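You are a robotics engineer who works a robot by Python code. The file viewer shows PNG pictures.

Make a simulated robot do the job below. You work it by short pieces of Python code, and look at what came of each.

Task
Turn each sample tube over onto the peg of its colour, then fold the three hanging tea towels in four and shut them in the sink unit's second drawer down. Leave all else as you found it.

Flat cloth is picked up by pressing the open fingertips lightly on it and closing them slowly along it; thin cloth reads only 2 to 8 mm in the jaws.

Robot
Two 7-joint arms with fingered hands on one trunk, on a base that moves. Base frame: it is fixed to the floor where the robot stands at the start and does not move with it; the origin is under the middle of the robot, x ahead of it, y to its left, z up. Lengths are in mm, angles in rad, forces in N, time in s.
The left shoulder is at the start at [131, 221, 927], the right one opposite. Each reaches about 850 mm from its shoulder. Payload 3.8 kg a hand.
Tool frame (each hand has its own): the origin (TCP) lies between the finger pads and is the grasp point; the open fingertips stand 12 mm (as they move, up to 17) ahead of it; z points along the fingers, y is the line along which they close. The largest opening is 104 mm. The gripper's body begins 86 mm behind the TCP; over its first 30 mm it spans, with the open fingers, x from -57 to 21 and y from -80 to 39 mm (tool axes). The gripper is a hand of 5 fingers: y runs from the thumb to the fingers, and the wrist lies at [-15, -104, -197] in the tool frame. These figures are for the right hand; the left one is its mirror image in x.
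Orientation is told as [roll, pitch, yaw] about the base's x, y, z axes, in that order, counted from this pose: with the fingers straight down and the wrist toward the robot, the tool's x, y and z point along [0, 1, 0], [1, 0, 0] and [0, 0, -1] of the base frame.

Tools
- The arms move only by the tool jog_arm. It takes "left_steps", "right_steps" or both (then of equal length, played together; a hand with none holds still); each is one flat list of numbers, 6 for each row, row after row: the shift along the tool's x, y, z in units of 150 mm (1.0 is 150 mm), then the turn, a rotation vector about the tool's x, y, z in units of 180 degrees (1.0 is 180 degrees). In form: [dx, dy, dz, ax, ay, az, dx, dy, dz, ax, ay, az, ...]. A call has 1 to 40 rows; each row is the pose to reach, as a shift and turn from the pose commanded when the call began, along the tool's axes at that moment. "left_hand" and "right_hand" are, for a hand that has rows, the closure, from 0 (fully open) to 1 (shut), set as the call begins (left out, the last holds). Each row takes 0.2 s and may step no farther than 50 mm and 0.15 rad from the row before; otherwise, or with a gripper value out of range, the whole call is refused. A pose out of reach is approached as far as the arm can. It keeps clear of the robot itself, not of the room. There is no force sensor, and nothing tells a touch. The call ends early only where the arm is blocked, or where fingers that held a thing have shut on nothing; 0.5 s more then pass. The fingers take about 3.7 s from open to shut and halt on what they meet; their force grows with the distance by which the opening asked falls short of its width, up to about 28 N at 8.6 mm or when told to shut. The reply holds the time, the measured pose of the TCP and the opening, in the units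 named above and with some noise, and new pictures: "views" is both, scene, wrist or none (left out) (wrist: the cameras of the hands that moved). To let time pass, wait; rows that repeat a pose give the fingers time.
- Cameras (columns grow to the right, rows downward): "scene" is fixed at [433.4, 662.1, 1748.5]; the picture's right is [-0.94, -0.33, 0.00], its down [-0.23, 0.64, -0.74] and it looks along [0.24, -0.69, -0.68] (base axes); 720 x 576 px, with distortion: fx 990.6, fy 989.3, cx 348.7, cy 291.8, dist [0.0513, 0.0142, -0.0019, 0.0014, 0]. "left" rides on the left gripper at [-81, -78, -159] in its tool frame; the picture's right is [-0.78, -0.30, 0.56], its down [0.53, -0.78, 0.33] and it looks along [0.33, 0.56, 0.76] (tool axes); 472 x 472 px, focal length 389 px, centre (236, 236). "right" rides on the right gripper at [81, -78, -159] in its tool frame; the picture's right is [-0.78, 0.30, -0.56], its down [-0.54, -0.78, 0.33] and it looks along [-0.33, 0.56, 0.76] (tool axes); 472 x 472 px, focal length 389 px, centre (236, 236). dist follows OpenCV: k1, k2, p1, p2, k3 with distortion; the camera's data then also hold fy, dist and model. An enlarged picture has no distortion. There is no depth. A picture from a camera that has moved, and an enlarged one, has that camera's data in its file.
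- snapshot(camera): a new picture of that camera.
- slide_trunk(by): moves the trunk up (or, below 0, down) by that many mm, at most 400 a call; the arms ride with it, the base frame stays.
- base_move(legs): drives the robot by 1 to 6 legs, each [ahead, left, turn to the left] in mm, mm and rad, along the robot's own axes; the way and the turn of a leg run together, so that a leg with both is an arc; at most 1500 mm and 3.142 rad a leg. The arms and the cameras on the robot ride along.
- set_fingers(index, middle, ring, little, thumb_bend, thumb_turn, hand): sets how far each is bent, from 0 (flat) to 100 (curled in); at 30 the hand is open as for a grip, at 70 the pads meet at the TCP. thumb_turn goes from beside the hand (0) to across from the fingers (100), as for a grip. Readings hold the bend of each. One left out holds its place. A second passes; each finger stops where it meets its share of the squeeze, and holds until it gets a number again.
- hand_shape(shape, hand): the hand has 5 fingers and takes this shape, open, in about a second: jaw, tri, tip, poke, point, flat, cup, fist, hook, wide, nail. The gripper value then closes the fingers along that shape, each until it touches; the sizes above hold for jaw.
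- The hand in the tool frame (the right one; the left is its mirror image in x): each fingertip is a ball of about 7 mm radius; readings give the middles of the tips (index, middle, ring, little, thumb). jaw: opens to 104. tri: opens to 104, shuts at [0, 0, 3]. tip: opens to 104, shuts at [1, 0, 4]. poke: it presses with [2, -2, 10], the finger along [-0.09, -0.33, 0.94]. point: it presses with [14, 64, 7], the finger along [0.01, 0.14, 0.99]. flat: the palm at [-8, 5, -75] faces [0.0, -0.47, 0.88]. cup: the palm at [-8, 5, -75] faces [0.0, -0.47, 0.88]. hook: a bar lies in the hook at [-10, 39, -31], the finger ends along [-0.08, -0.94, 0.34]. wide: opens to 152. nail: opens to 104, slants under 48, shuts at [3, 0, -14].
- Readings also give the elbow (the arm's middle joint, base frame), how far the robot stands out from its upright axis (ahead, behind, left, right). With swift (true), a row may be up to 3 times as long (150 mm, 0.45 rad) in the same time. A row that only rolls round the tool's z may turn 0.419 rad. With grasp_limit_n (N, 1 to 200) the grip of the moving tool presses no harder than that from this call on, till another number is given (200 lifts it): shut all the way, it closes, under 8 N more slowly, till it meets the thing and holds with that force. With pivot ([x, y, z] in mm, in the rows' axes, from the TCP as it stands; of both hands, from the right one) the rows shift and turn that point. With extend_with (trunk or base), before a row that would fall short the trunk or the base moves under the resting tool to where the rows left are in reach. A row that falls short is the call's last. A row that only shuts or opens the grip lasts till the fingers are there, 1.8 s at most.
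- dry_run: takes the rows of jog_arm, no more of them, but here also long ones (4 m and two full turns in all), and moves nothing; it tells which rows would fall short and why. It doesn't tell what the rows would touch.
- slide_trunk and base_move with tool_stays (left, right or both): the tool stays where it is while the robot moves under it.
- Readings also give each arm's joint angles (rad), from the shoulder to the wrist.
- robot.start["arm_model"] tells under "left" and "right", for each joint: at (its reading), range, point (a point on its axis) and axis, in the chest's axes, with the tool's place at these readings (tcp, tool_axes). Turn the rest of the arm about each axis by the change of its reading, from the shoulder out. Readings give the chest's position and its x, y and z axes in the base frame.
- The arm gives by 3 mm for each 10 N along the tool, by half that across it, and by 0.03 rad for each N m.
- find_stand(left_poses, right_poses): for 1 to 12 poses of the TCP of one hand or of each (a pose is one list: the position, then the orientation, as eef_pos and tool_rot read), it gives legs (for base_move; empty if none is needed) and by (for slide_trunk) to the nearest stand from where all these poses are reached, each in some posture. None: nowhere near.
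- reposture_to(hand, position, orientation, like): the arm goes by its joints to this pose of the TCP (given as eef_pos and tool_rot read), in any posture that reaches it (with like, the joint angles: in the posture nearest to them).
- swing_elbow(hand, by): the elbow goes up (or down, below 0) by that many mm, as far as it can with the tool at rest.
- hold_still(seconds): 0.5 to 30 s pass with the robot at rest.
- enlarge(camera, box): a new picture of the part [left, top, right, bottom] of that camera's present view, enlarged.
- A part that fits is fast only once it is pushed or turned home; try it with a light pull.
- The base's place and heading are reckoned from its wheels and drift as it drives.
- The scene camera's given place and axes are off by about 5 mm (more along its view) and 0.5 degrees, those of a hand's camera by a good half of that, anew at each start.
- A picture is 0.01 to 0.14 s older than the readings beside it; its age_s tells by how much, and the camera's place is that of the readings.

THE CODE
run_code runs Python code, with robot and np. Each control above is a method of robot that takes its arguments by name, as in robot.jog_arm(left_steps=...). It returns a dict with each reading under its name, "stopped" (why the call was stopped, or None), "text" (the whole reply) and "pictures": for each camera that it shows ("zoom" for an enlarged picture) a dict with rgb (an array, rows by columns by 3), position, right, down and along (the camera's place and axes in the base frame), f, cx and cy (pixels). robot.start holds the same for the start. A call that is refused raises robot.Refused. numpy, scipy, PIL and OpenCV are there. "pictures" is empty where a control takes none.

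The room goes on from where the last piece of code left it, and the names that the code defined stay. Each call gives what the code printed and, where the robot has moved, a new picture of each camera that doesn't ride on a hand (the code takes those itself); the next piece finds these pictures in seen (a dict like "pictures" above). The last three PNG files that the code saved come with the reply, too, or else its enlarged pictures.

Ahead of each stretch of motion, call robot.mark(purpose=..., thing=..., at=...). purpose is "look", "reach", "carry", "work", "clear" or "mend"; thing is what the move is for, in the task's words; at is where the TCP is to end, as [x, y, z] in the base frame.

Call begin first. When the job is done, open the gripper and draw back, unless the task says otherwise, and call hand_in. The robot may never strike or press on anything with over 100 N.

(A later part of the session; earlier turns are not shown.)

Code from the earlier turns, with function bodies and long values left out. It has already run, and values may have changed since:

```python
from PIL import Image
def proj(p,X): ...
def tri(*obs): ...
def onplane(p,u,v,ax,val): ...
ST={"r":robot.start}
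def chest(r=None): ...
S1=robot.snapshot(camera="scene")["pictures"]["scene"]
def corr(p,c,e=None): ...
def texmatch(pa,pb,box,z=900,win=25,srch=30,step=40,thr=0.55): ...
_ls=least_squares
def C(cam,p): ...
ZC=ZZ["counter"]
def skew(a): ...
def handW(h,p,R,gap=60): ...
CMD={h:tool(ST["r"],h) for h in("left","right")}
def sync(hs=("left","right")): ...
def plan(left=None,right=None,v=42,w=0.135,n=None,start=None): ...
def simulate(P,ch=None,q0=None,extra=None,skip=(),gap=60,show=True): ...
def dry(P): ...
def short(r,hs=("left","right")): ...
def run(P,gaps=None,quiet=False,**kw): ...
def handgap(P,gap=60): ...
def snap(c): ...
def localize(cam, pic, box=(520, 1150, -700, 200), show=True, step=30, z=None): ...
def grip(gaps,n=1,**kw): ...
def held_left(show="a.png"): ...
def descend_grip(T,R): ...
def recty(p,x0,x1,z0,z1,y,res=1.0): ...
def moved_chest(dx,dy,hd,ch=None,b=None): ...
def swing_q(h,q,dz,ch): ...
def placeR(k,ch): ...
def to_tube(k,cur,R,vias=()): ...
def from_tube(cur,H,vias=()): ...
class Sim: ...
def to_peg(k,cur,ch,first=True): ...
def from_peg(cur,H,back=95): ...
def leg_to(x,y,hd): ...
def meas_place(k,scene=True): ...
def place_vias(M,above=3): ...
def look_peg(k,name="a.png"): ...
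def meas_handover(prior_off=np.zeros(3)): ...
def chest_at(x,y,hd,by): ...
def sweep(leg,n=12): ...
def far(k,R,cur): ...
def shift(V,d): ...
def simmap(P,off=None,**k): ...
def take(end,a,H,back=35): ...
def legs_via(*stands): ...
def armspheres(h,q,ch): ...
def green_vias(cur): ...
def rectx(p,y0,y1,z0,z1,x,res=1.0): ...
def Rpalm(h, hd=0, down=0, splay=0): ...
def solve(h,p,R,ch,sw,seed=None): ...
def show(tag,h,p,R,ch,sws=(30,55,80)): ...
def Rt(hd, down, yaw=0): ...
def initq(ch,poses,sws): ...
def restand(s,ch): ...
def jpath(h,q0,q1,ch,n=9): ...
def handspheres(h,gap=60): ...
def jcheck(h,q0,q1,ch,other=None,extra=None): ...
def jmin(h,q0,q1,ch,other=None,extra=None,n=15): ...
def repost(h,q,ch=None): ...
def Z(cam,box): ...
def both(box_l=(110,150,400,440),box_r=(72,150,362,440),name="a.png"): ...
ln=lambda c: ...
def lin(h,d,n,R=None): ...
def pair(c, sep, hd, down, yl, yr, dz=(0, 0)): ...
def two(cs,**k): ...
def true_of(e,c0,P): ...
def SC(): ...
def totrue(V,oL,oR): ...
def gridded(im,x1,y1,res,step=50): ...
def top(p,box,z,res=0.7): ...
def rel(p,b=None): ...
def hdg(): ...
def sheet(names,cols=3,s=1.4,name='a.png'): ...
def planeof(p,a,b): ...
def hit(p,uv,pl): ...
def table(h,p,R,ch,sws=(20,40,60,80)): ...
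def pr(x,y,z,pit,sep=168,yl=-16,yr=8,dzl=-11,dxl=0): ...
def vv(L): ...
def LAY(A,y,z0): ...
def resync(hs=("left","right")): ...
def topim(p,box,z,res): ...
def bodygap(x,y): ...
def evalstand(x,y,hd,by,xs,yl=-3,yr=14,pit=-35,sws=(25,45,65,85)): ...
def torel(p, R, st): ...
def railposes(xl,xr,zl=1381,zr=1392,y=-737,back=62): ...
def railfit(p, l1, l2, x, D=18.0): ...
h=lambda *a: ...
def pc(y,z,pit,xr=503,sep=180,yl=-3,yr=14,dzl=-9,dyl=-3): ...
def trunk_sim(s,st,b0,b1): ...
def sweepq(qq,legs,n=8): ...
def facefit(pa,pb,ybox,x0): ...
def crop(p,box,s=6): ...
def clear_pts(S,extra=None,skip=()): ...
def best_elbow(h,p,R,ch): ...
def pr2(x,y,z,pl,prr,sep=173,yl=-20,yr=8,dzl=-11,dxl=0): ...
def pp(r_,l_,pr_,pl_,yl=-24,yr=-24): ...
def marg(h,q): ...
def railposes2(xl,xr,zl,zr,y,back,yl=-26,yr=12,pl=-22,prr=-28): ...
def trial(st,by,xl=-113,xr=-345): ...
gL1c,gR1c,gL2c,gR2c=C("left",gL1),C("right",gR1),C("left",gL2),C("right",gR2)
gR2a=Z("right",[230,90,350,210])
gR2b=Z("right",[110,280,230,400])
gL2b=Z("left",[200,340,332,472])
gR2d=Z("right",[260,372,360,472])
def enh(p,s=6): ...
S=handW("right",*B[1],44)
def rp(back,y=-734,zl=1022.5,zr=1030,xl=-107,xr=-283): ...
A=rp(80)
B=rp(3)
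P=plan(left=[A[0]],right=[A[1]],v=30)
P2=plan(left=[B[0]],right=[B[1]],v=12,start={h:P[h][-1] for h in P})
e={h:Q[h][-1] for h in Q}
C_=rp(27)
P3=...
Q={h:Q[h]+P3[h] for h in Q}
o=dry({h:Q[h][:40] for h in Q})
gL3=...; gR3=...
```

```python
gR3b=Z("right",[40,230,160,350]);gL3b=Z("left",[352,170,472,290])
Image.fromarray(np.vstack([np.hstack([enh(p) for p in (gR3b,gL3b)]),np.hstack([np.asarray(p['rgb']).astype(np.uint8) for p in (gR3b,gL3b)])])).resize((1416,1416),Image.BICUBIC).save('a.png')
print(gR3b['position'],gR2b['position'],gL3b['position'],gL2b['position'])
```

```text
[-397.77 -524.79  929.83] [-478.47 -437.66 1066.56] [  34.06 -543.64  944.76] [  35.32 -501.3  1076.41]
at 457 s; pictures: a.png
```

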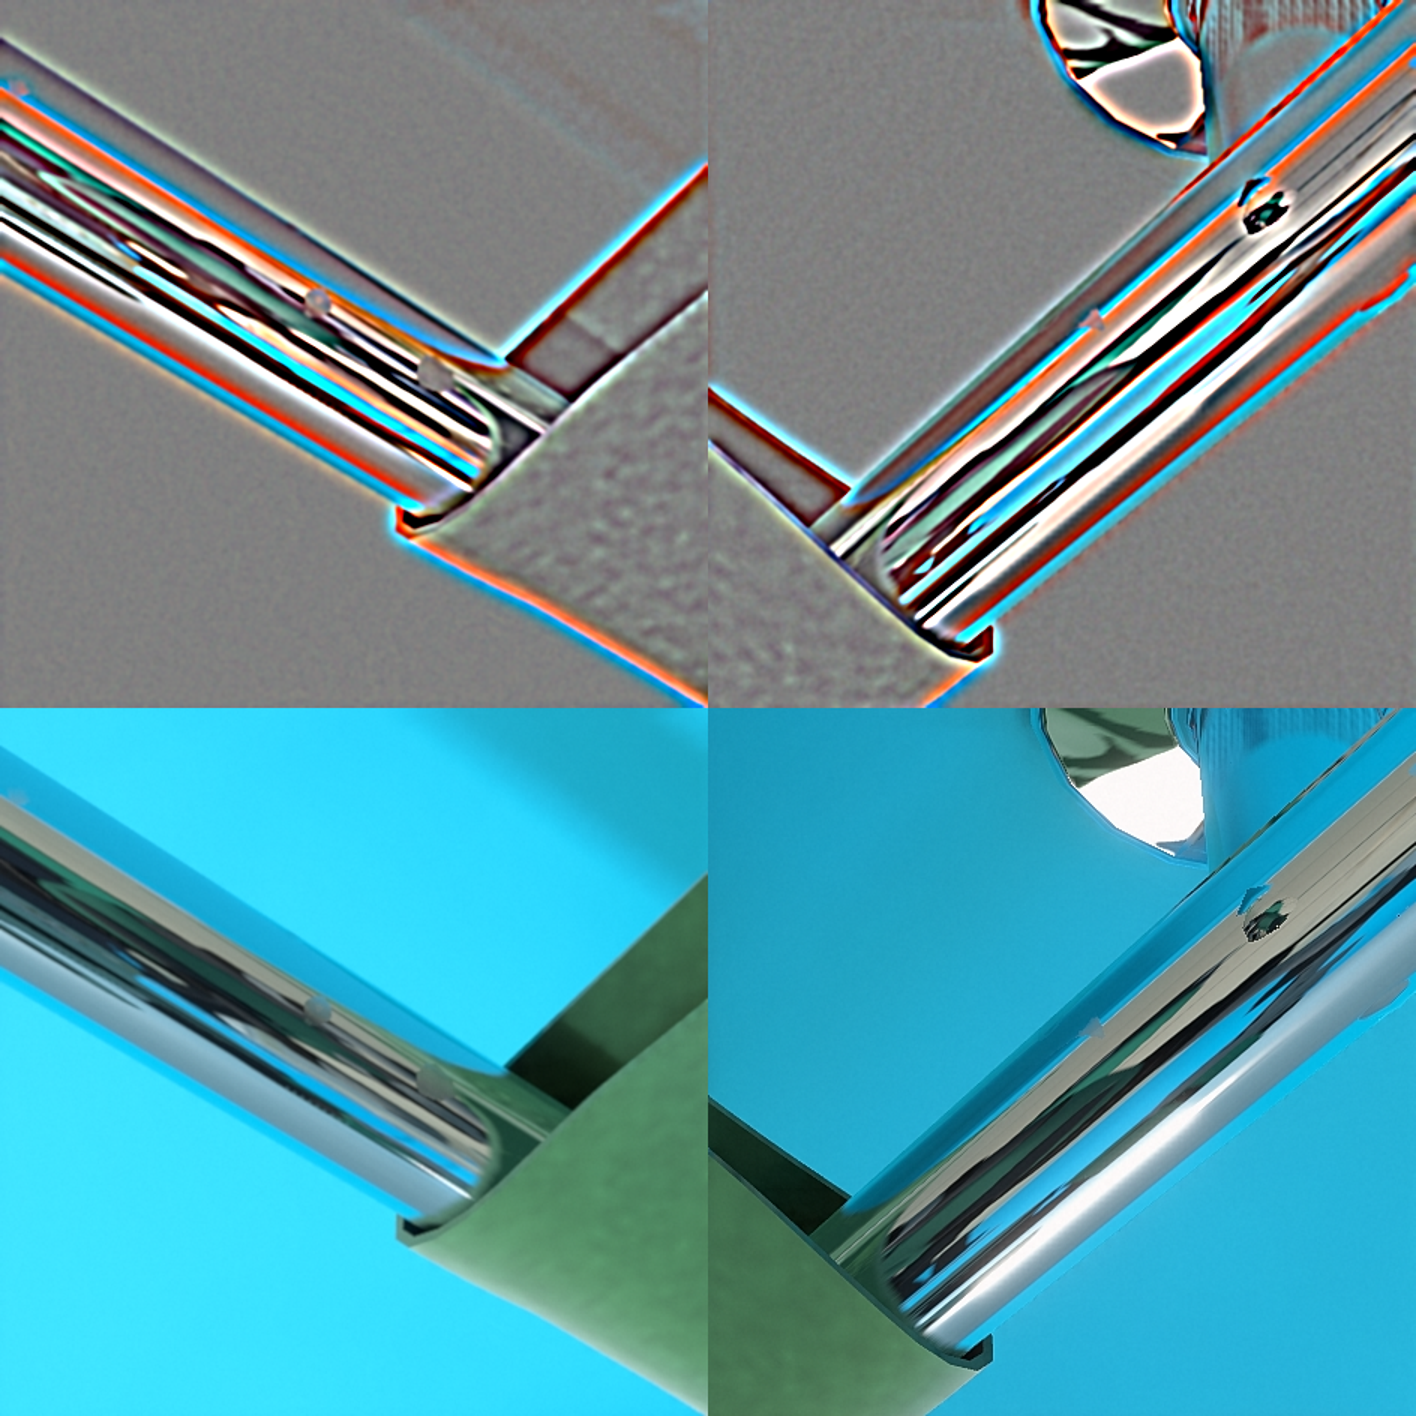

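```python
k=1/1.5
lR3=[[(0*k,38*k),(505*k,362*k)],[(0*k,280*k),(398*k,512*k)]]
lL3=[[((850-708)*k,492*k),((1400-708)*k,3*k)],[((985-708)*k,632*k),((1416-708)*k,296*k)]]
print(railfit(gR3b,*lR3,-330),railfit(gL3b,*lL3,-70))
def cplane(p,l1,l2):
    o,n1=planeof(p,*l1);_,n2=planeof(p,*l2)
    if n1@n2<0:n2=-n2
    n=(n1+n2)/np.linalg.norm(n1+n2);return o,n
def axis(pa,pb,x):
    return np.linalg.solve(np.array([pa[1],pb[1],[1,0,0]]),[pa[1]@pa[0],pb[1]@pb[0],x])
cR3=cplane(gR3b,*lR3);cR2=cplane(gR2b,[(0,35),(232,184)],[(0,158),(195,272)])
print("R axis",axis(cR3,cR2,-345))
cL3=cplane(gL3b,*lL3);cL2=cplane(gL2b,[(66,372),(366,108)],[(92,412),(410,160)])
print("L axis",axis(cL3,cL2,-70))
print("R corner",tri((gR3b,402*k,535*k),(gR2b,197,282)))
print("L edge",onplane(gL3b,(985-708)*k,655*k,1,-734),"back right",tri((C('right',gR3),386,35),(gR2a,149,260)))
print("top L3",[onplane(C('left',gL3),*u,1,-731).round(1) for u in [(380,294),(300,358)]])
```

```text
(array([-330.  , -734.52, 1029.9 ]), array([ 1.  , -0.02, -0.01])) (array([ -70.  , -740.8 , 1021.59]), array([ 1.  ,  0.05, -0.03]))
R axis [-345.   -734.35 1030.13]
L axis [ -70.   -741.71 1021.95]
R corner (array([-305.76, -735.89, 1040.97]), [3.0, 3.0])
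L edge [ -78.09 -734.   1030.23] back right (array([-293.93, -764.07,  793.05]), [1.3, 1.3])
top L3 [array([ -90.6, -731. , 1028.2]), array([-174.5, -731. , 1029.5])]
at 457 s; pictures: none, as the robot has not moved
```

```python
def rp(back):
    a=railposes2(-109,-280,1022,1030,-741,back,pl=-45,prr=-45,yl=-26,yr=12);b=railposes2(-109,-280,1022,1030,-734.5,back,pl=-45,prr=-45,yl=-26,yr=12)
    return a[0],b[1]
A=rp(35);B=rp(3)
P=plan(left=[A[0],B[0]],right=[A[1],B[1]],v=14);o=dry(P)
r=run(P)
gL4=snap("left");gR4=snap("right")
a,b=both((170,190,400,420),(72,190,302,420))
```

```text
DRY: every row is in reach
t 460.0 stopped None chest [-262.4, -58.4, 1271.5] base [-267.1, -78.3, -1.511]
   left [-109.4, -738.5, 1021.7] [-2.691, 0.785, -1.573] gap 44.5 elb [66.0, -230.1, 1038.2] q [0.531, 0.398, -0.698, 1.215, -2.447, -0.232, -0.398]
   right [-281.5, -731.6, 1029.2] [2.935, 0.787, -1.571] gap 42.9 elb [-529.9, -289.1, 1042.0] q [0.634, 0.293, -1.021, 1.251, -1.302, -0.719, -1.311]
at 460 s; pictures: scene, left.png, right.png, a.png
```

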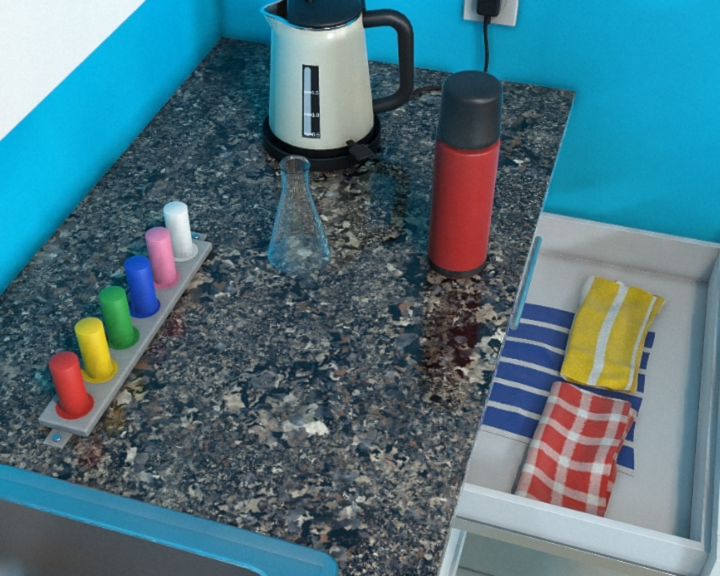

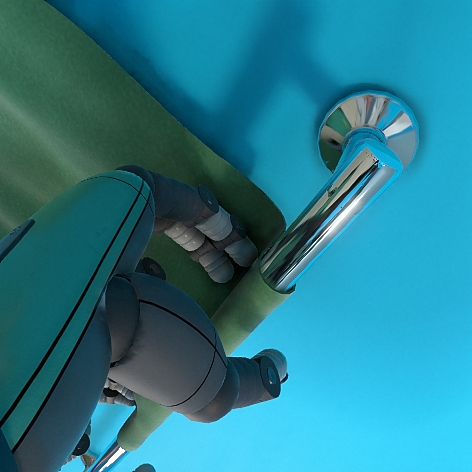

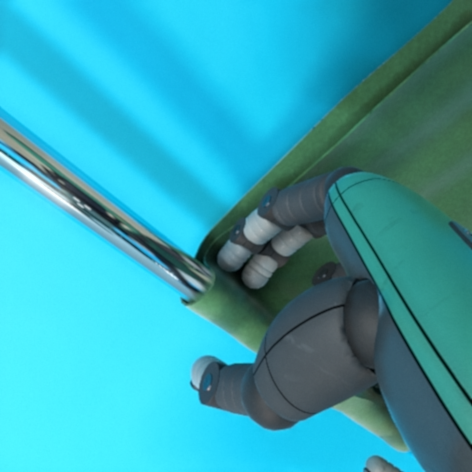

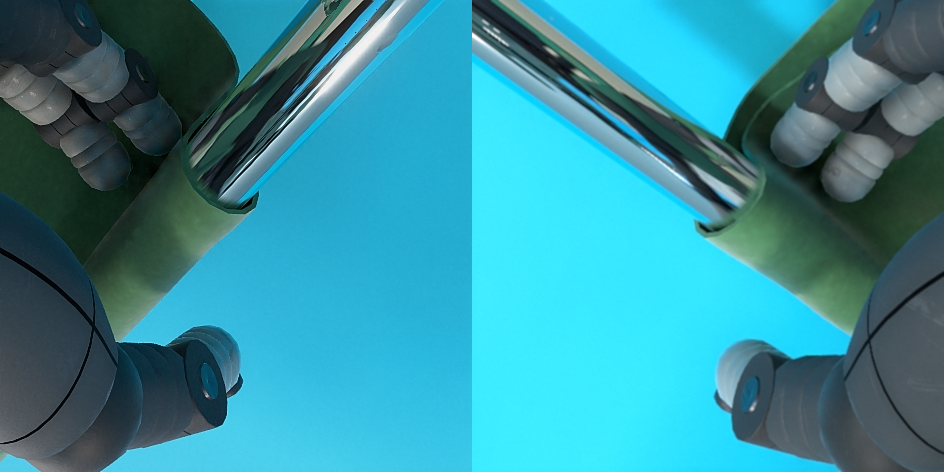

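```python
robot.mark(purpose="work",thing="green tea towel",at=rp(27)[1][0].round().tolist())
r=grip({"left":0,"right":0},n=1,grasp_limit_n=6)
short(r)
a,b=both((170,190,400,420),(72,190,302,420))
```

```text
t 462.7 None {'left': (5.4, [[-11.0, 11.0, 6.0], [8.0, 13.0, 6.0], [0.0, -17.0, 4.0]]), 'right': (13.4, [[9.0, 17.0, 5.0], [-8.0, 16.0, 4.0], [0.0, -14.0, 3.0]])}
t 462.7 stopped None chest [-261.9, -60.1, 1271.7] base [-267.0, -78.3, -1.511]
   left [-108.8, -739.9, 1019.8] [-2.689, 0.787, -1.572] gap 5.4 elb [66.0, -230.1, 1038.2] q [0.532, 0.4, -0.702, 1.211, -2.447, -0.234, -0.396]
   right [-281.1, -733.4, 1028.0] [2.937, 0.789, -1.569] gap 13.4 elb [-529.9, -289.1, 1042.0] q [0.635, 0.291, -1.023, 1.246, -1.304, -0.719, -1.307]
at 463 s; pictures: scene, a.png
```

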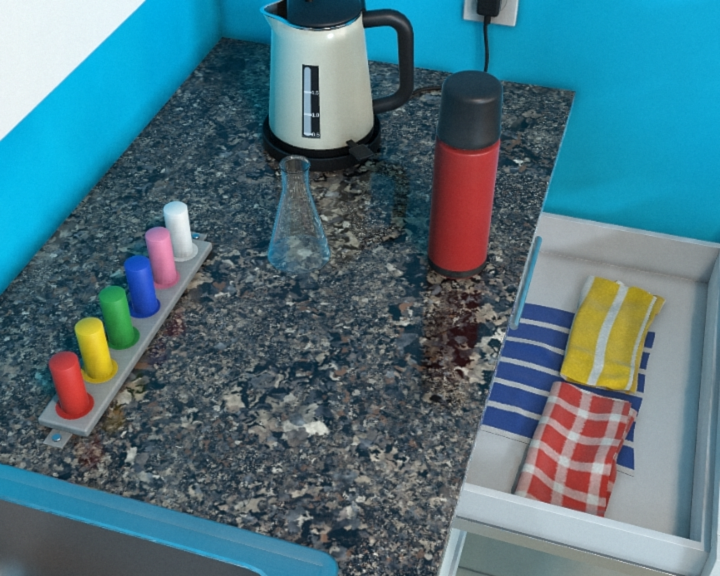

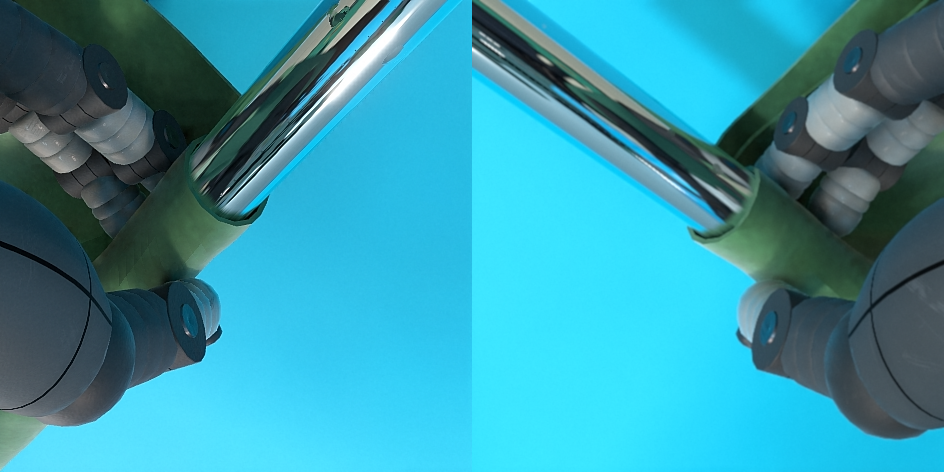

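```python
dz=-Rt(-90,-45,0)[:,2]
P={"left":lin("left",dz*28,14),"right":lin("right",dz*25,14)}
o=dry(P)
r=run(P,grasp_limit_n=9)
print(r["left_fingertips"],r["right_fingertips"])
a,b=both((170,190,400,420),(72,190,302,420))
```

```text
DRY: every row is in reach
t 466.6 stopped None chest [-262.3, -58.3, 1271.6] base [-267.1, -78.3, -1.511]
   left [-109.0, -718.3, 1002.2] [-2.692, 0.785, -1.572] gap 2.2 elb [68.1, -213.9, 1030.0] q [0.466, 0.41, -0.691, 1.244, -2.443, -0.269, -0.424]
   right [-281.5, -714.3, 1011.5] [2.936, 0.787, -1.571] gap 7.4 elb [-533.9, -279.0, 1036.0] q [0.593, 0.304, -1.042, 1.265, -1.346, -0.754, -1.276]
[[-8.4, 6.6, 4.1], [8.0, 3.6, 2.5], [25.6, -3.9, -66.2], [36.6, -6.3, -71.6], [-0.9, -7.4, 2.3]] [[8.2, 9.6, 2.5], [-8.6, 9.2, 2.8], [-25.2, -4.6, -65.2], [-36.9, -5.0, -69.3], [0.9, -2.5, 0.8]]
at 467 s; pictures: scene, a.png
```

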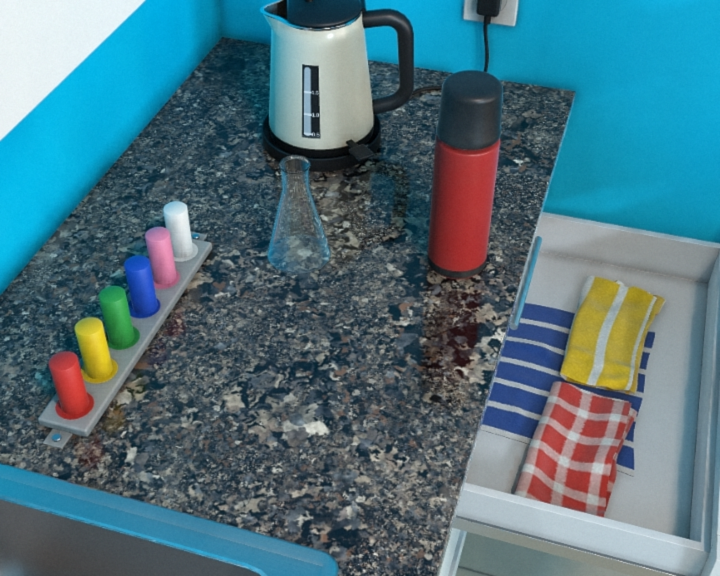

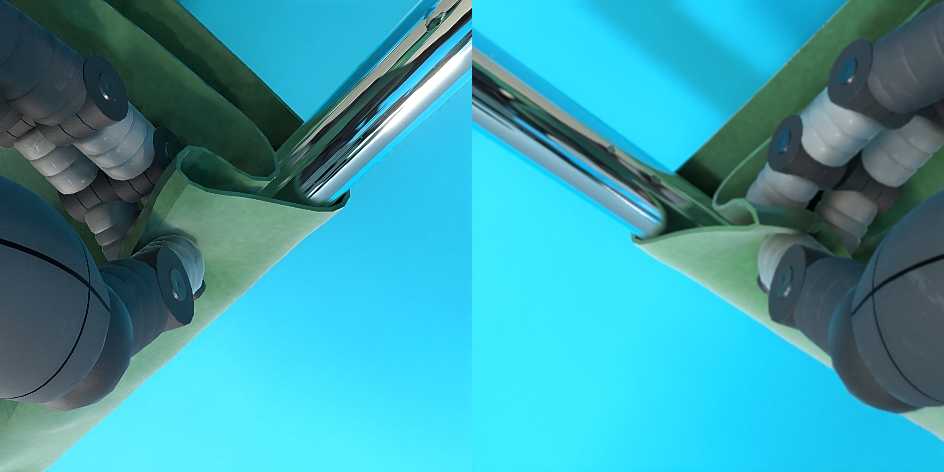

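```python
robot.mark(purpose="carry",thing="green tea towel",at=[-281,-669,1032])
P=plan(left=[(CMD["left"][0]+[0,45,20],Rt(-90,-36,-27))],right=[(CMD["right"][0]+[0,45,20],Rt(-90,-36,12))],v=12)
o=dry(P)
r=run(P,grasp_limit_n=16)
print(r["left_fingertips"],r["right_fingertips"])
a,b=both((170,190,400,420),(72,190,302,420))
```

```text
DRY: every row is in reach
t 468.3 stopped None chest [-262.2, -58.4, 1271.6] base [-267.1, -78.3, -1.511]
   left [-108.8, -673.9, 1021.3] [-2.665, 0.942, -1.567] gap 0.0 elb [63.1, -149.1, 1003.0] q [0.195, 0.382, -0.394, 1.641, -2.454, 0.147, -0.548]
   right [-281.5, -669.7, 1030.9] [2.932, 0.94, -1.572] gap 4.5 elb [-568.0, -249.9, 1026.9] q [0.478, 0.417, -0.983, 1.644, -0.949, -0.803, -1.709]
[[-9.7, 5.4, 3.9], [8.6, 4.3, 3.5], [25.6, -3.9, -66.2], [36.6, -6.3, -71.6], [-1.9, -6.9, 1.9]] [[8.8, 9.1, 3.9], [-9.6, 7.6, 2.4], [-25.2, -4.6, -65.2], [-36.9, -5.0, -69.3], [0.1, -3.7, 1.0]]
at 468 s; pictures: scene, a.png
```

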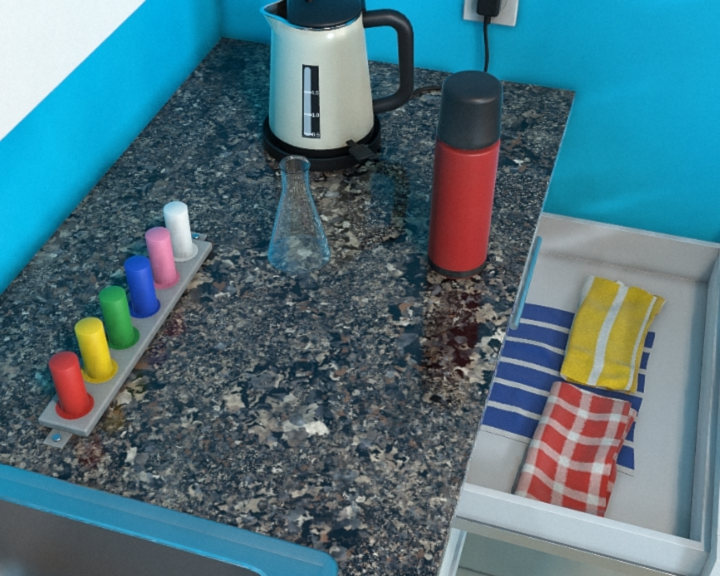

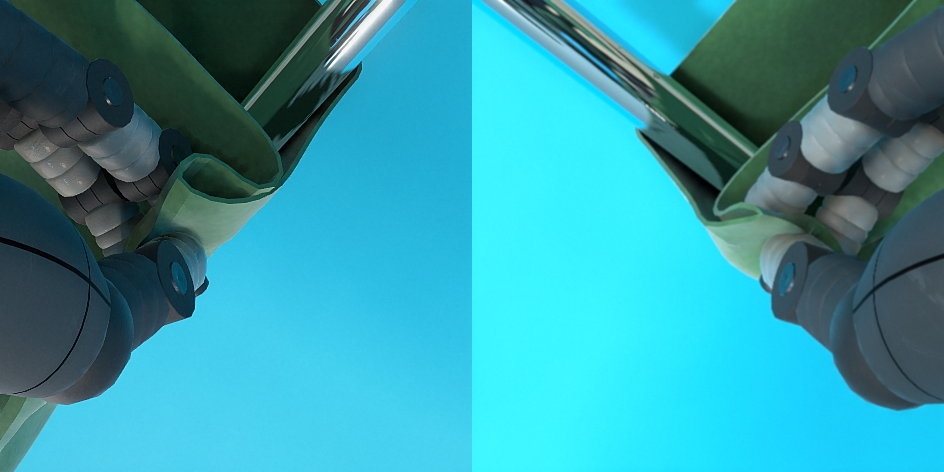

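```python
SEP=CMD["left"][0][0]-CMD["right"][0][0];print(SEP)
def pw(y,z,pl,prr,yl=-28,yr=12,dx=0):
    return (np.array([-109+dx,y-5,z-9.]),Rt(-90,pl,yl)),(np.array([-281+dx,y,z*1.]),Rt(-90,prr,yr))
L=[pw(-615,1100,-20,-20),pw(-595,1200,0,0),pw(-595,1275,15,15)]
s=Sim(chest())
P=s.go("lift",gap=5,skip=("green",),v=30,**vv(L));o=dry(P)
stL=(200,255,np.radians(-57));via=(5,130,np.radians(-62))
lg=legs_via(via,stL);print(lg);print(sweepq(s.q,[lg[0]],6))
restand(s,chest_at(*via,300));restand(s,chest_at(*stL,300))
for yl in(-24,-12):
    s2=Sim(s.ch,dict(s.q))
    s2.go("hover",gap=5,**vv([pc(-205,1230,42,sep=SEP,yl=yl,yr=12,dyl=-5)]))
    s2.go("lay",gap=5,**vv([pc(*a,42,sep=SEP,yl=yl,yr=12,dyl=-5) for a in[(-185,1170),(-80,1085),(55,955),(105,933)]]))
```

```text
171.0
lift: left 11 rows; hand (103, 'wall:15', 0) arm (239, 'dfront:6', 0) err 0.0 jm 0.03 q [ 0.97  0.34 -0.24  1.96 -2.24  1.98  0.26] elbow [  65. -319. 1128.]
right 11 rows; hand (109, 'wall:15', 0) arm (309, 'wall:13', 0) err 0.7 jm 0.03 q [ 1.28  0.35 -0.75  1.95  0.82 -1.98 -2.21] elbow [-544. -390. 1202.]
DRY: every row is in reach
[[-127.80318562146935, 320.79651287912236, 0.42889586376351563], [-8.736436170896942, 231.5334424960577, 0.08726646259971638]]
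[(-267, -78, -87, (168, 'wall:28')), (-206, -46, -82, (171, 'rail1:28')), (-148, -9, -77, (216, 'rail1:28')), (-93, 33, -72, (240, 'rail1:28')), (-42, 79, -67, (211, 'slab:6')), (5, 130, -62, (178, 'slab:6'))]
  stand: {'left': (array([ 361., -283., 1267.]), (182, 'slab:6'), (225, 'thermos14')), 'right': (array([ 202., -350., 1276.]), (402, 'green:6'), (366, 'rail1:28'))}
  stand: {'left': (array([ 590., -125., 1267.]), (145, 'slab:6'), (92, 'wallcab:2')), 'right': (array([ 438., -206., 1276.]), (383, 'thermos12'), (189, 'thermos18'))}
hover: left 7 rows; hand (54, 'wallcab:2', 2) arm (78, 'wallcab:12', 4) err 3.6 jm 0.03 q [ 1.77  0.1  -0.71  0.22 -2.04  1.92 -0.69] elbow [ 561.  124. 1340.]
right 7 rows; hand (125, 'thermos18', 6) arm (295, 'thermos12', 6) err 0.0 jm 0.03 q [ 1.54  0.05 -0.93  1.24  1.05 -1.98 -1.73] elbow [ 194. -124. 1270.]
lay: left 12 rows; hand (-9, 'slab:15', 11) arm (80, 'wallcab:12', 2) err 0.0 jm 0.03 q [ 0.02  1.15 -0.14  1.86 -1.66  1.49 -0.56] elbow [ 634.  479. 1147.]
right 12 rows; hand (16, 'slab:18', 11) arm (197, 'slab:13', 11) err 0.0 jm 0.04 q [ 0.93 -0.2  -1.51  1.61  0.65 -1.75 -1.03] elbow [ 219.  -19. 1096.]
hover: left 7 rows; hand (59, 'wallcab:2', 2) arm (100, 'wallcab:11', 5) err 0.0 jm 0.03 q [ 1.57  0.23 -0.66  0.74 -2.11  1.96 -0.34] elbow [ 594.  141. 1283.]
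right 7 rows; hand (125, 'thermos18', 6) arm (295, 'thermos12', 6) err 0.0 jm 0.03 q [ 1.54  0.05 -0.93  1.24  1.05 -1.98 -1.73] elbow [ 194. -124. 1270.]
lay: left 12 rows; hand (-8, 'slab:15', 11) arm (98, 'wallcab:13', 3) err 0.0 jm 0.04 q [-0.14  1.16 -0.04  2.03 -1.84  1.41 -0.31] elbow [ 626.  496. 1150.]
right 12 rows; hand (16, 'slab:18', 11) arm (197, 'slab:13', 11) err 0.0 jm 0.04 q [ 0.93 -0.2  -1.51  1.61  0.65 -1.75 -1.03] elbow [ 219.  -19. 1096.]
at 469 s; pictures: scene
```

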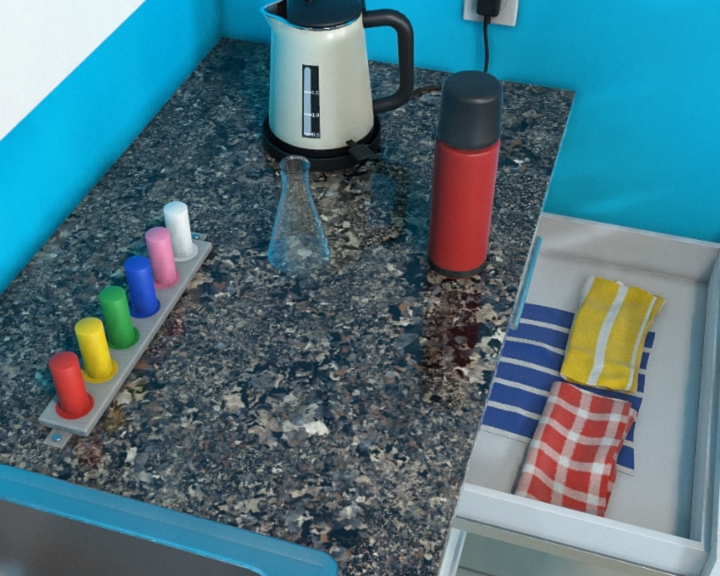

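```python
L=[pw(-615,1100,-24,-24),pw(-595,1200,-10,-10),pw(-595,1275,0,0,yl=-26)]
s=Sim(chest())
P=s.go("lift",gap=5,skip=("green",),v=30,**vv(L));o=dry(P)
restand(s,chest_at(*via,300));restand(s,chest_at(*stL,300))
for yl in(-14,):
    s2=Sim(s.ch,dict(s.q))
    s2.go("hover",gap=5,**vv([pc(-205,1230,20,sep=SEP,yl=yl,yr=12,dyl=-5)]))
    for a in[(-185,1170,28),(-80,1085,38),(55,955,42),(105,933,42)]:
        s2.go("lay",gap=5,**vv([pc(*a,sep=SEP,yl=yl,yr=12,dyl=-5)]))
```

```text
lift: left 11 rows; hand (103, 'wall:15', 0) arm (238, 'dfront:6', 0) err 0.0 jm 0.16 q [ 0.75  0.22 -0.15  2.16 -2.53  1.84  0.07] elbow [  32. -291. 1074.]
right 11 rows; hand (109, 'wall:15', 0) arm (309, 'wall:13', 0) err 0.0 jm 0.06 q [ 0.97  0.19 -0.61  2.13  0.29 -1.95 -2.49] elbow [-505. -361. 1119.]
DRY: every row is in reach
  stand: {'left': (array([ 361., -283., 1267.]), (167, 'slab:6'), (221, 'thermos14')), 'right': (array([ 202., -350., 1276.]), (421, 'green:6'), (369, 'rail1:28'))}
  stand: {'left': (array([ 590., -125., 1267.]), (91, 'slab:6'), (116, 'wallcab:2')), 'right': (array([ 438., -206., 1276.]), (321, 'dfront:6'), (185, 'thermos18'))}
hover: left 6 rows; hand (60, 'wallcab:2', 3) arm (72, 'wallcab:13', 5) err 0.0 jm 0.13 q [ 1.16  0.24 -0.21  1.27 -2.32  1.87 -0.39] elbow [ 596.  165. 1175.]
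right 6 rows; hand (122, 'thermos18', 5) arm (289, 'wallcab:13', 5) err 7.2 jm 0.03 q [ 1.49  0.07 -1.07  1.48  0.74 -1.98 -1.69] elbow [ 189. -126. 1250.]
lay: left 3 rows; hand (70, 'wallcab:0', 0) arm (74, 'wallcab:13', 0) err 0.0 jm 0.08 q [ 1.08  0.26 -0.24  1.29 -2.33  1.93 -0.39] elbow [ 596.  177. 1153.]
right 3 rows; hand (121, 'thermos18', 0) arm (277, 'thermos13', 2) err 0.0 jm 0.03 q [ 1.37  0.08 -1.06  1.52  0.78 -1.95 -1.63] elbow [ 185. -124. 1216.]
lay: left 5 rows; hand (82, 'wallcab:0', 0) arm (86, 'wallcab:13', 0) err 0.0 jm 0.03 q [ 0.79  0.55 -0.3   1.62 -2.11  1.98 -0.27] elbow [ 624.  273. 1106.]
right 5 rows; hand (135, 'thermos28', 0) arm (279, 'thermos13', 0) err 0.0 jm 0.04 q [ 1.16  0.01 -1.11  1.66  0.8  -1.96 -1.4 ] elbow [ 194.  -96. 1157.]
lay: left 6 rows; hand (13, 'slab:15', 5) arm (82, 'slab:6', 5) err 0.0 jm 0.04 q [ 0.16  0.77 -0.05  1.92 -2.07  1.78 -0.39] elbow [ 597.  423. 1066.]
right 6 rows; hand (31, 'slab:18', 5) arm (218, 'slab:13', 5) err 0.0 jm 0.06 q [ 0.91 -0.12 -1.38  1.66  0.63 -1.81 -1.16] elbow [ 202.  -36. 1092.]
lay: left 3 rows; hand (-9, 'slab:15', 2) arm (83, 'slab:6', 0) err 0.0 jm 0.24 q [-0.1   0.82  0.12  2.   -2.04  1.71 -0.46] elbow [ 579.  473. 1072.]
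right 3 rows; hand (16, 'slab:18', 2) arm (197, 'slab:13', 2) err 0.0 jm 0.19 q [ 0.86 -0.21 -1.47  1.61  0.58 -1.79 -1.08] elbow [ 213.   -8. 1083.]
at 469 s; pictures: scene
```

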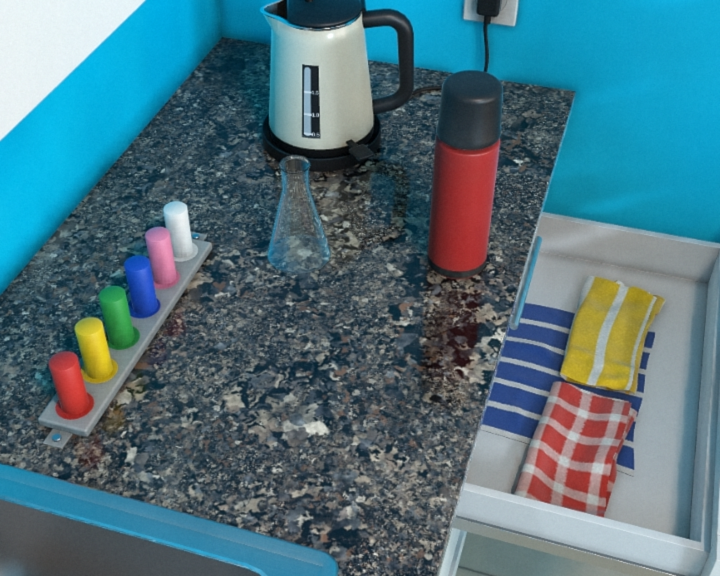

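```python
L=[pw(-618,1095,-24,-24),pw(-597,1170,-10,-10),pw(-595,1228,0,0,yl=-26)]
P=plan(v=30,**vv(L));o=dry(P)
robot.mark(purpose="carry",thing="green tea towel",at=[-281,-595,1288])
r=run(P)
gL5=snap("left");gR5=snap("right")
if not r["stopped"]:
    r=robot.slide_trunk(by=60);ST["r"]=r;sync();short(r)
gL6=snap("left");gR6=snap("right");sheet([gL5,gR5,gL6,gR6],2,1.4,'a.png')
```

```text
DRY: every row is in reach
t 471.4 stopped None chest [-262.1, -58.3, 1270.6] base [-267.1, -78.2, -1.511]
   left [-109.5, -599.2, 1220.7] [-1.527, 1.569, -0.41] gap 0.0 elb [68.9, -255.8, 1056.8] q [0.627, 0.361, -0.211, 2.203, -2.477, 1.674, 0.129]
   right [-282.2, -593.8, 1229.6] [3.091, 1.567, -1.414] gap 4.5 elb [-529.1, -343.1, 1095.0] q [0.873, 0.276, -0.674, 2.183, 0.258, -1.854, -2.435]
t 473.1 stopped None chest [-262.8, -50.2, 1333.0] base [-267.1, -78.2, -1.511]
   left [-109.8, -599.5, 1279.5] [-1.845, 1.567, -0.73] gap 0.0 elb [154.9, -238.0, 1184.0] q [0.75, 0.728, -0.457, 2.173, -2.258, 1.4, 0.365]
   right [-282.9, -594.0, 1287.9] [-1.953, 1.564, -0.173] gap 4.5 elb [-597.1, -355.0, 1236.9] q [1.138, 0.546, -0.956, 2.162, 0.55, -1.681, -2.117]
at 473 s; pictures: scene, left.png, right.png, a.png
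```

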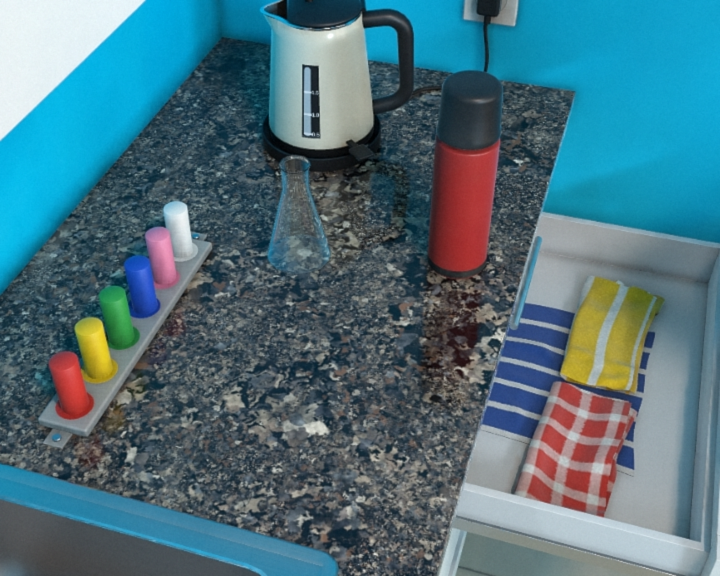

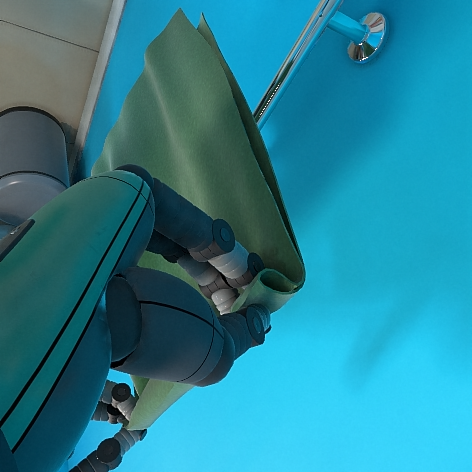

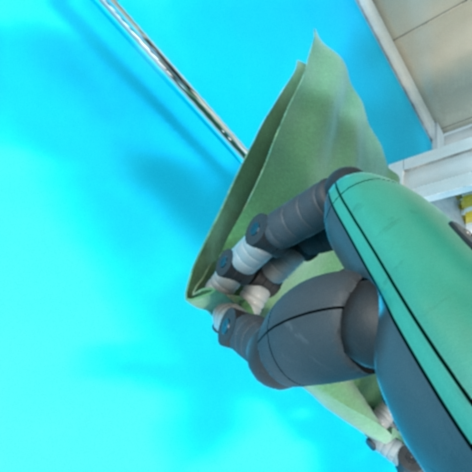

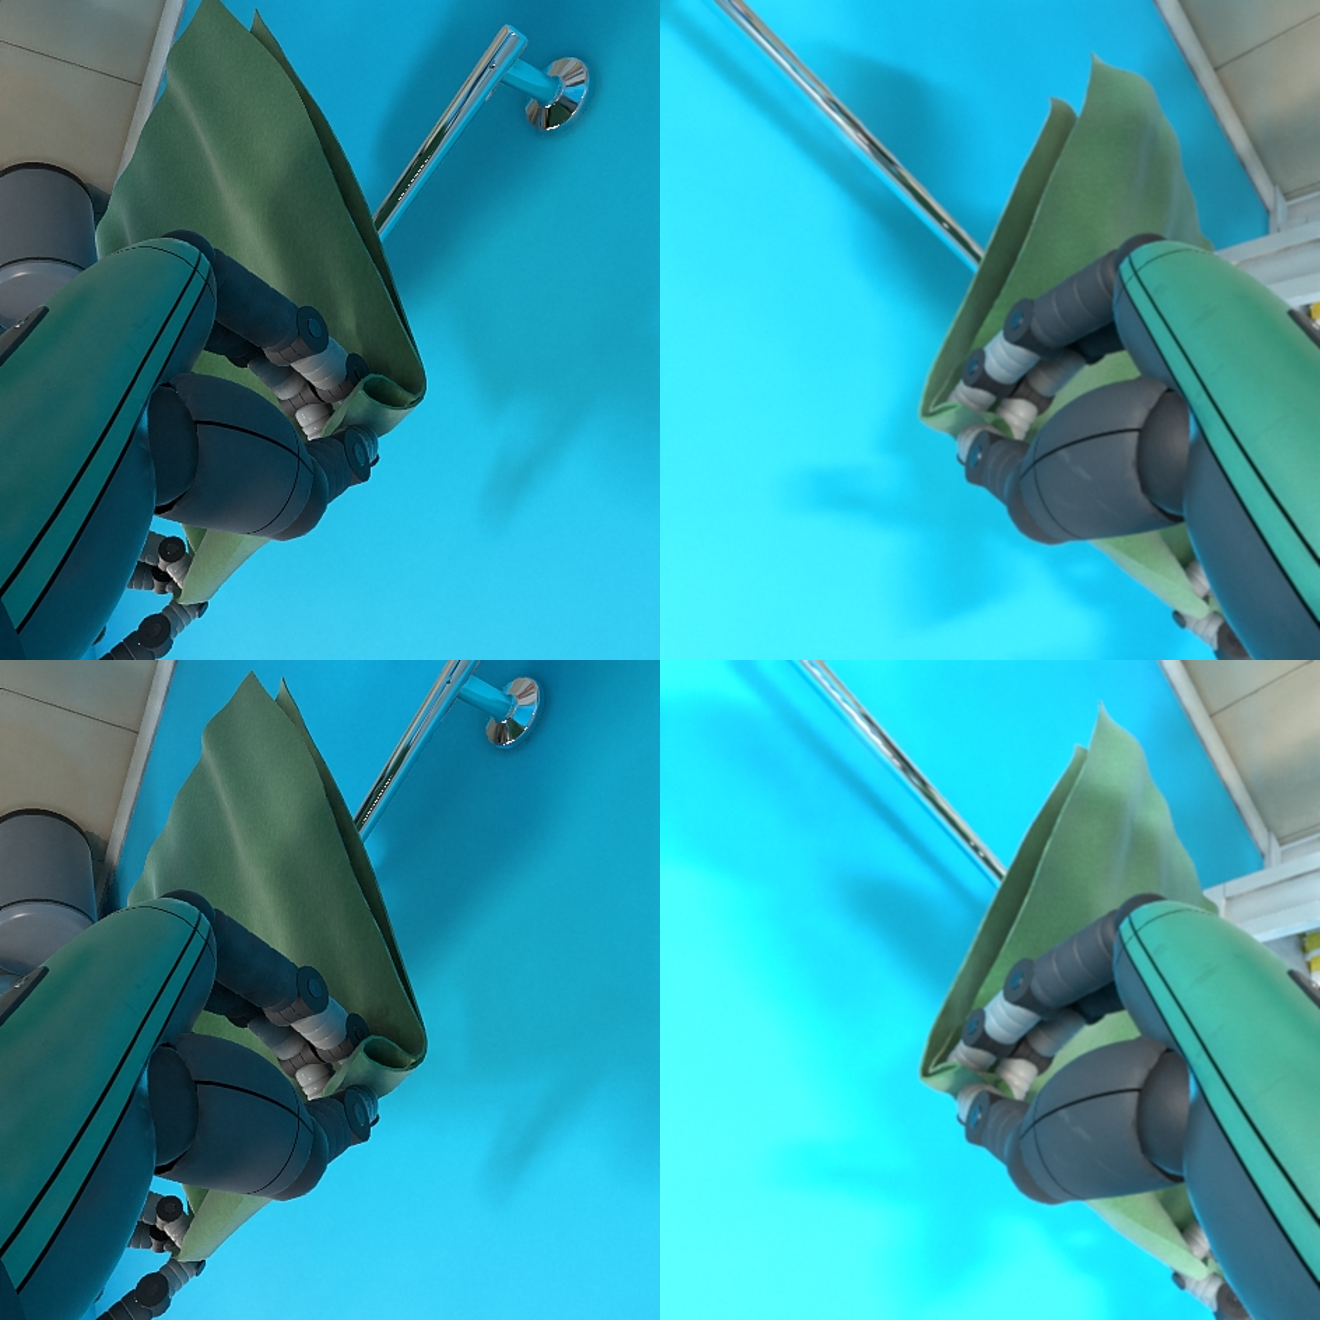

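```python
lg=legs_via(via,stL);print(lg);sw=sweep(lg[0],8);print(sw)
s=Sim(chest());
for t in np.linspace(0,1,4): restand(s,moved_chest(*(np.array(via)*(1-t)+np.array(stL)*t)))
robot.mark(purpose="carry",thing="green tea towel",at=[438,-206,1288])
r=robot.base_move(legs=lg);ST["r"]=r;sync();short(r)
gL7=snap("left");gR7=snap("right");gS7=snap("scene");sheet([gL7,gR7],2,1.5,'a.png')
eL=localize("left",gL7);eR=localize("right",gR7)
```

```text
[[-127.70618080681434, 320.7692222347618, 0.42889586376351563], [-8.736436170896942, 231.5334424960577, 0.08726646259971638]]
[(-267, -78, -87, (174, 'wall:15')), (-223, -56, -83, (175, 'rail1:28')), (-181, -31, -80, (190, 'rail1:28')), (-140, -3, -76, (230, 'rail1:28')), (-100, 27, -73, (241, 'rail1:28')), (-63, 59, -69, (237, 'slab:6')), (-28, 93, -66, (221, 'slab:6')), (5, 130, -62, (211, 'slab:6'))]
  stand: {'left': (array([ 364., -278., 1280.]), (211, 'slab:6'), (223, 'thermos14')), 'right': (array([ 205., -345., 1288.]), (427, 'green:6'), (372, 'rail1:28'))}
  stand: {'left': (array([ 441., -226., 1280.]), (200, 'slab:6'), (173, 'thermos15')), 'right': (array([ 284., -297., 1288.]), (460, 'green:6'), (301, 'thermos18'))}
  stand: {'left': (array([ 517., -173., 1280.]), (199, 'slab:6'), (153, 'thermos15')), 'right': (array([ 363., -249., 1288.]), (421, 'thermos13'), (237, 'thermos18'))}
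  stand: {'left': (array([ 594., -120., 1280.]), (185, 'wallcab:11'), (108, 'wallcab:2')), 'right': (array([ 441., -201., 1288.]), (393, 'thermos13'), (192, 'thermos18'))}
t 478.5 stopped None chest [205.7, 286.2, 1333.0] base [221.3, 262.4, -0.984]
   left [613.7, -111.7, 1281.0] [-2.004, 1.567, -0.365] gap 0.0 elb [661.2, 333.9, 1184.0] q [0.752, 0.728, -0.456, 2.173, -2.257, 1.401, 0.365]
   right [461.8, -194.2, 1289.6] [-2.286, 1.567, 0.021] gap 4.2 elb [71.0, -146.0, 1237.1] q [1.143, 0.545, -0.956, 2.159, 0.552, -1.684, -2.122]
left n 29 pose error [-8.13 24.99  2.39 -3.85 -2.37 47.28] med res 0.18
few matches 3
at 479 s; pictures: scene, right.png, scene.png, a.png
```

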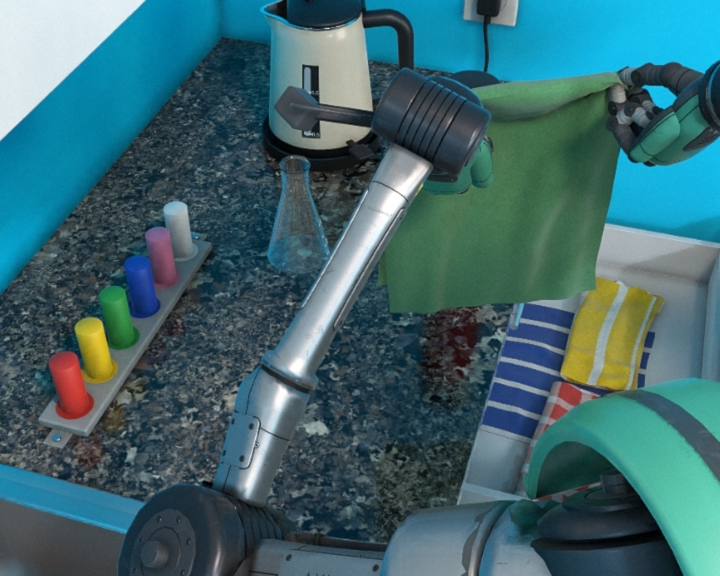

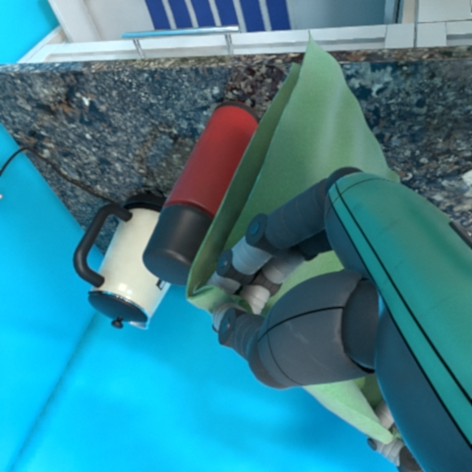

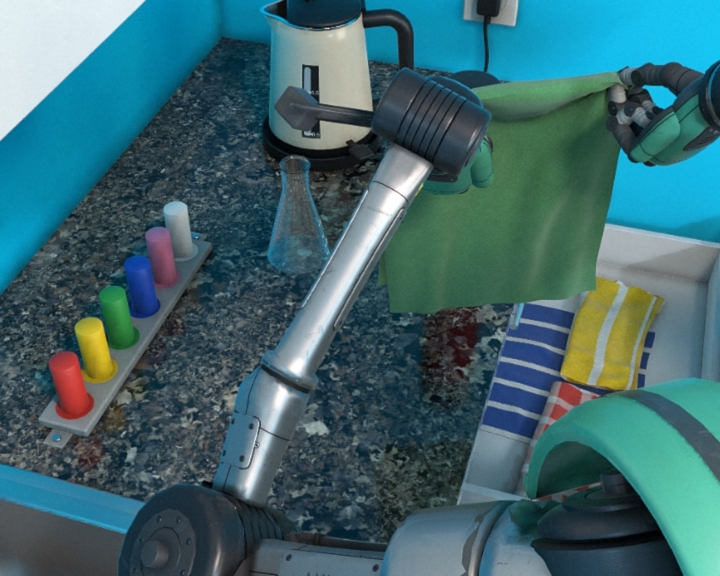

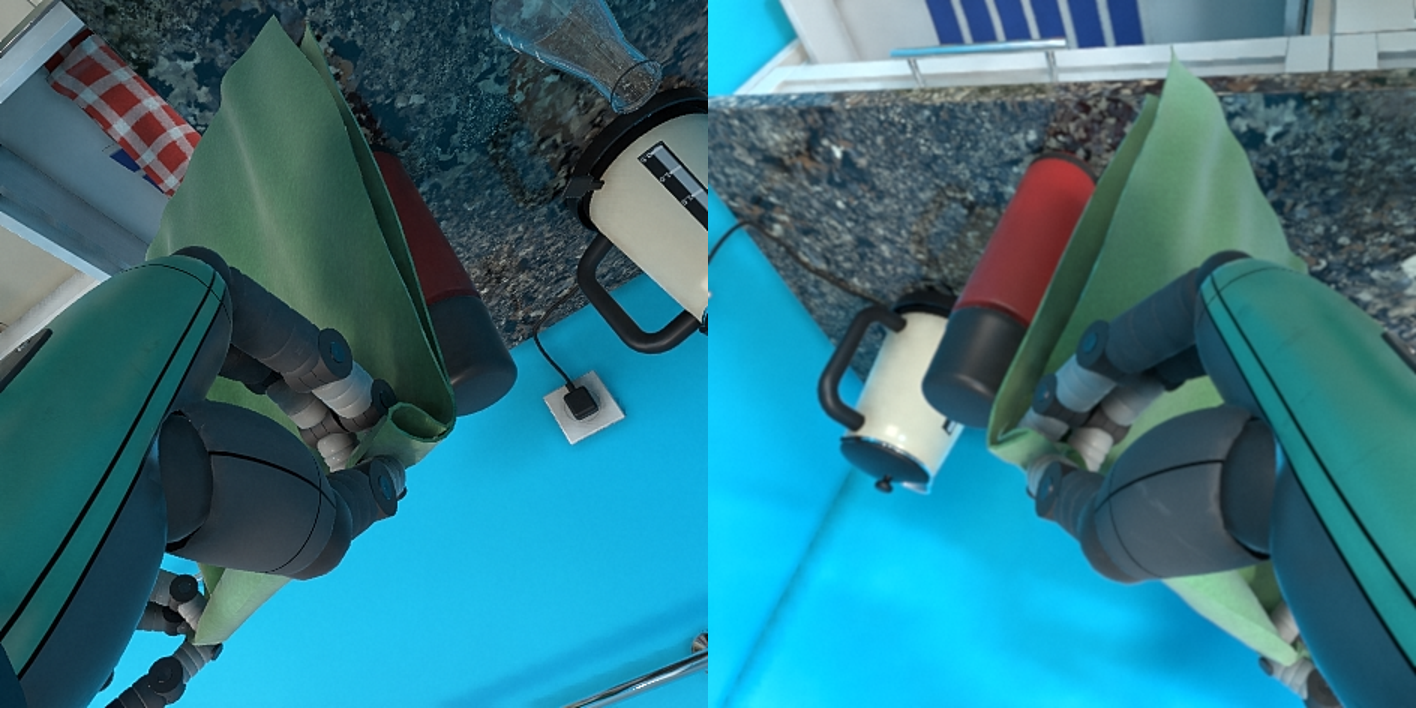

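```python
def loc2(cam,pic,e0,box=(520,1150,-700,200),step=25):
    pm=C("scene",S1);pc0=C(cam,pic);e=np.array(e0,float)
    for it in range(2):
        pcx=corr(pc0,np.zeros(6),e)
        m=[o for o in texmatch(pm,pcx,box,z=ZC,win=20,srch=25 if it==0 else 10,step=step) if o[4]>0.72]
        if len(m)<4: print("few",len(m));return None
        X=np.array([o[2] for o in m]);uv=np.array([o[1] for o in m])
        def res(e): return np.concatenate([(proj(corr(pc0,np.zeros(6),e),X)-uv).ravel()/0.5,e[3:5]/4,e[5:]/80])
        s=_ls(res,e,loss="cauchy");e=s.x
    print(cam,len(m),e.round(1),np.median(np.abs(s.fun)).round(2),X.min(0).round(),X.max(0).round());return e
cL=C("left",gL7)["position"];cR=C("right",gR7)["position"]
eL=loc2("left",gL7,eL)
e0=np.r_[true_of(eL,cL,cR)-cR,0,0,eL[5]];eR=loc2("right",gR7,e0)
print("left TCP true",true_of(eL,cL,CMD["left"][0]),"base",true_of(eL,cL,[221.3,262.4,0]))
if eR is not None: print("right TCP true",true_of(eR,cR,CMD["right"][0]),"base",true_of(eR,cR,[221.3,262.4,0]))
z=Z("scene",[360,50,660,350]);Image.fromarray(z['rgb']).resize((1080,864)).save('a.png')
```

```text
left 79 [-10.   25.1  -0.1  -6.6  -6.1  48.1] 0.08 [ 570. -655.  910.] [ 945. -130.  910.]
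right 66 [-0.5  6.9 -6.6 15.3  0.5 43.9] 0.11 [ 570. -655.  910.] [795.  -5. 910.]
left TCP true [ 612.2   -90.17 1281.61] base [210.34 256.38  -4.2 ]
right TCP true [ 463.78 -178.57 1282.02] base [202.43 286.75  -0.39]
at 480 s; pictures: a.png
```

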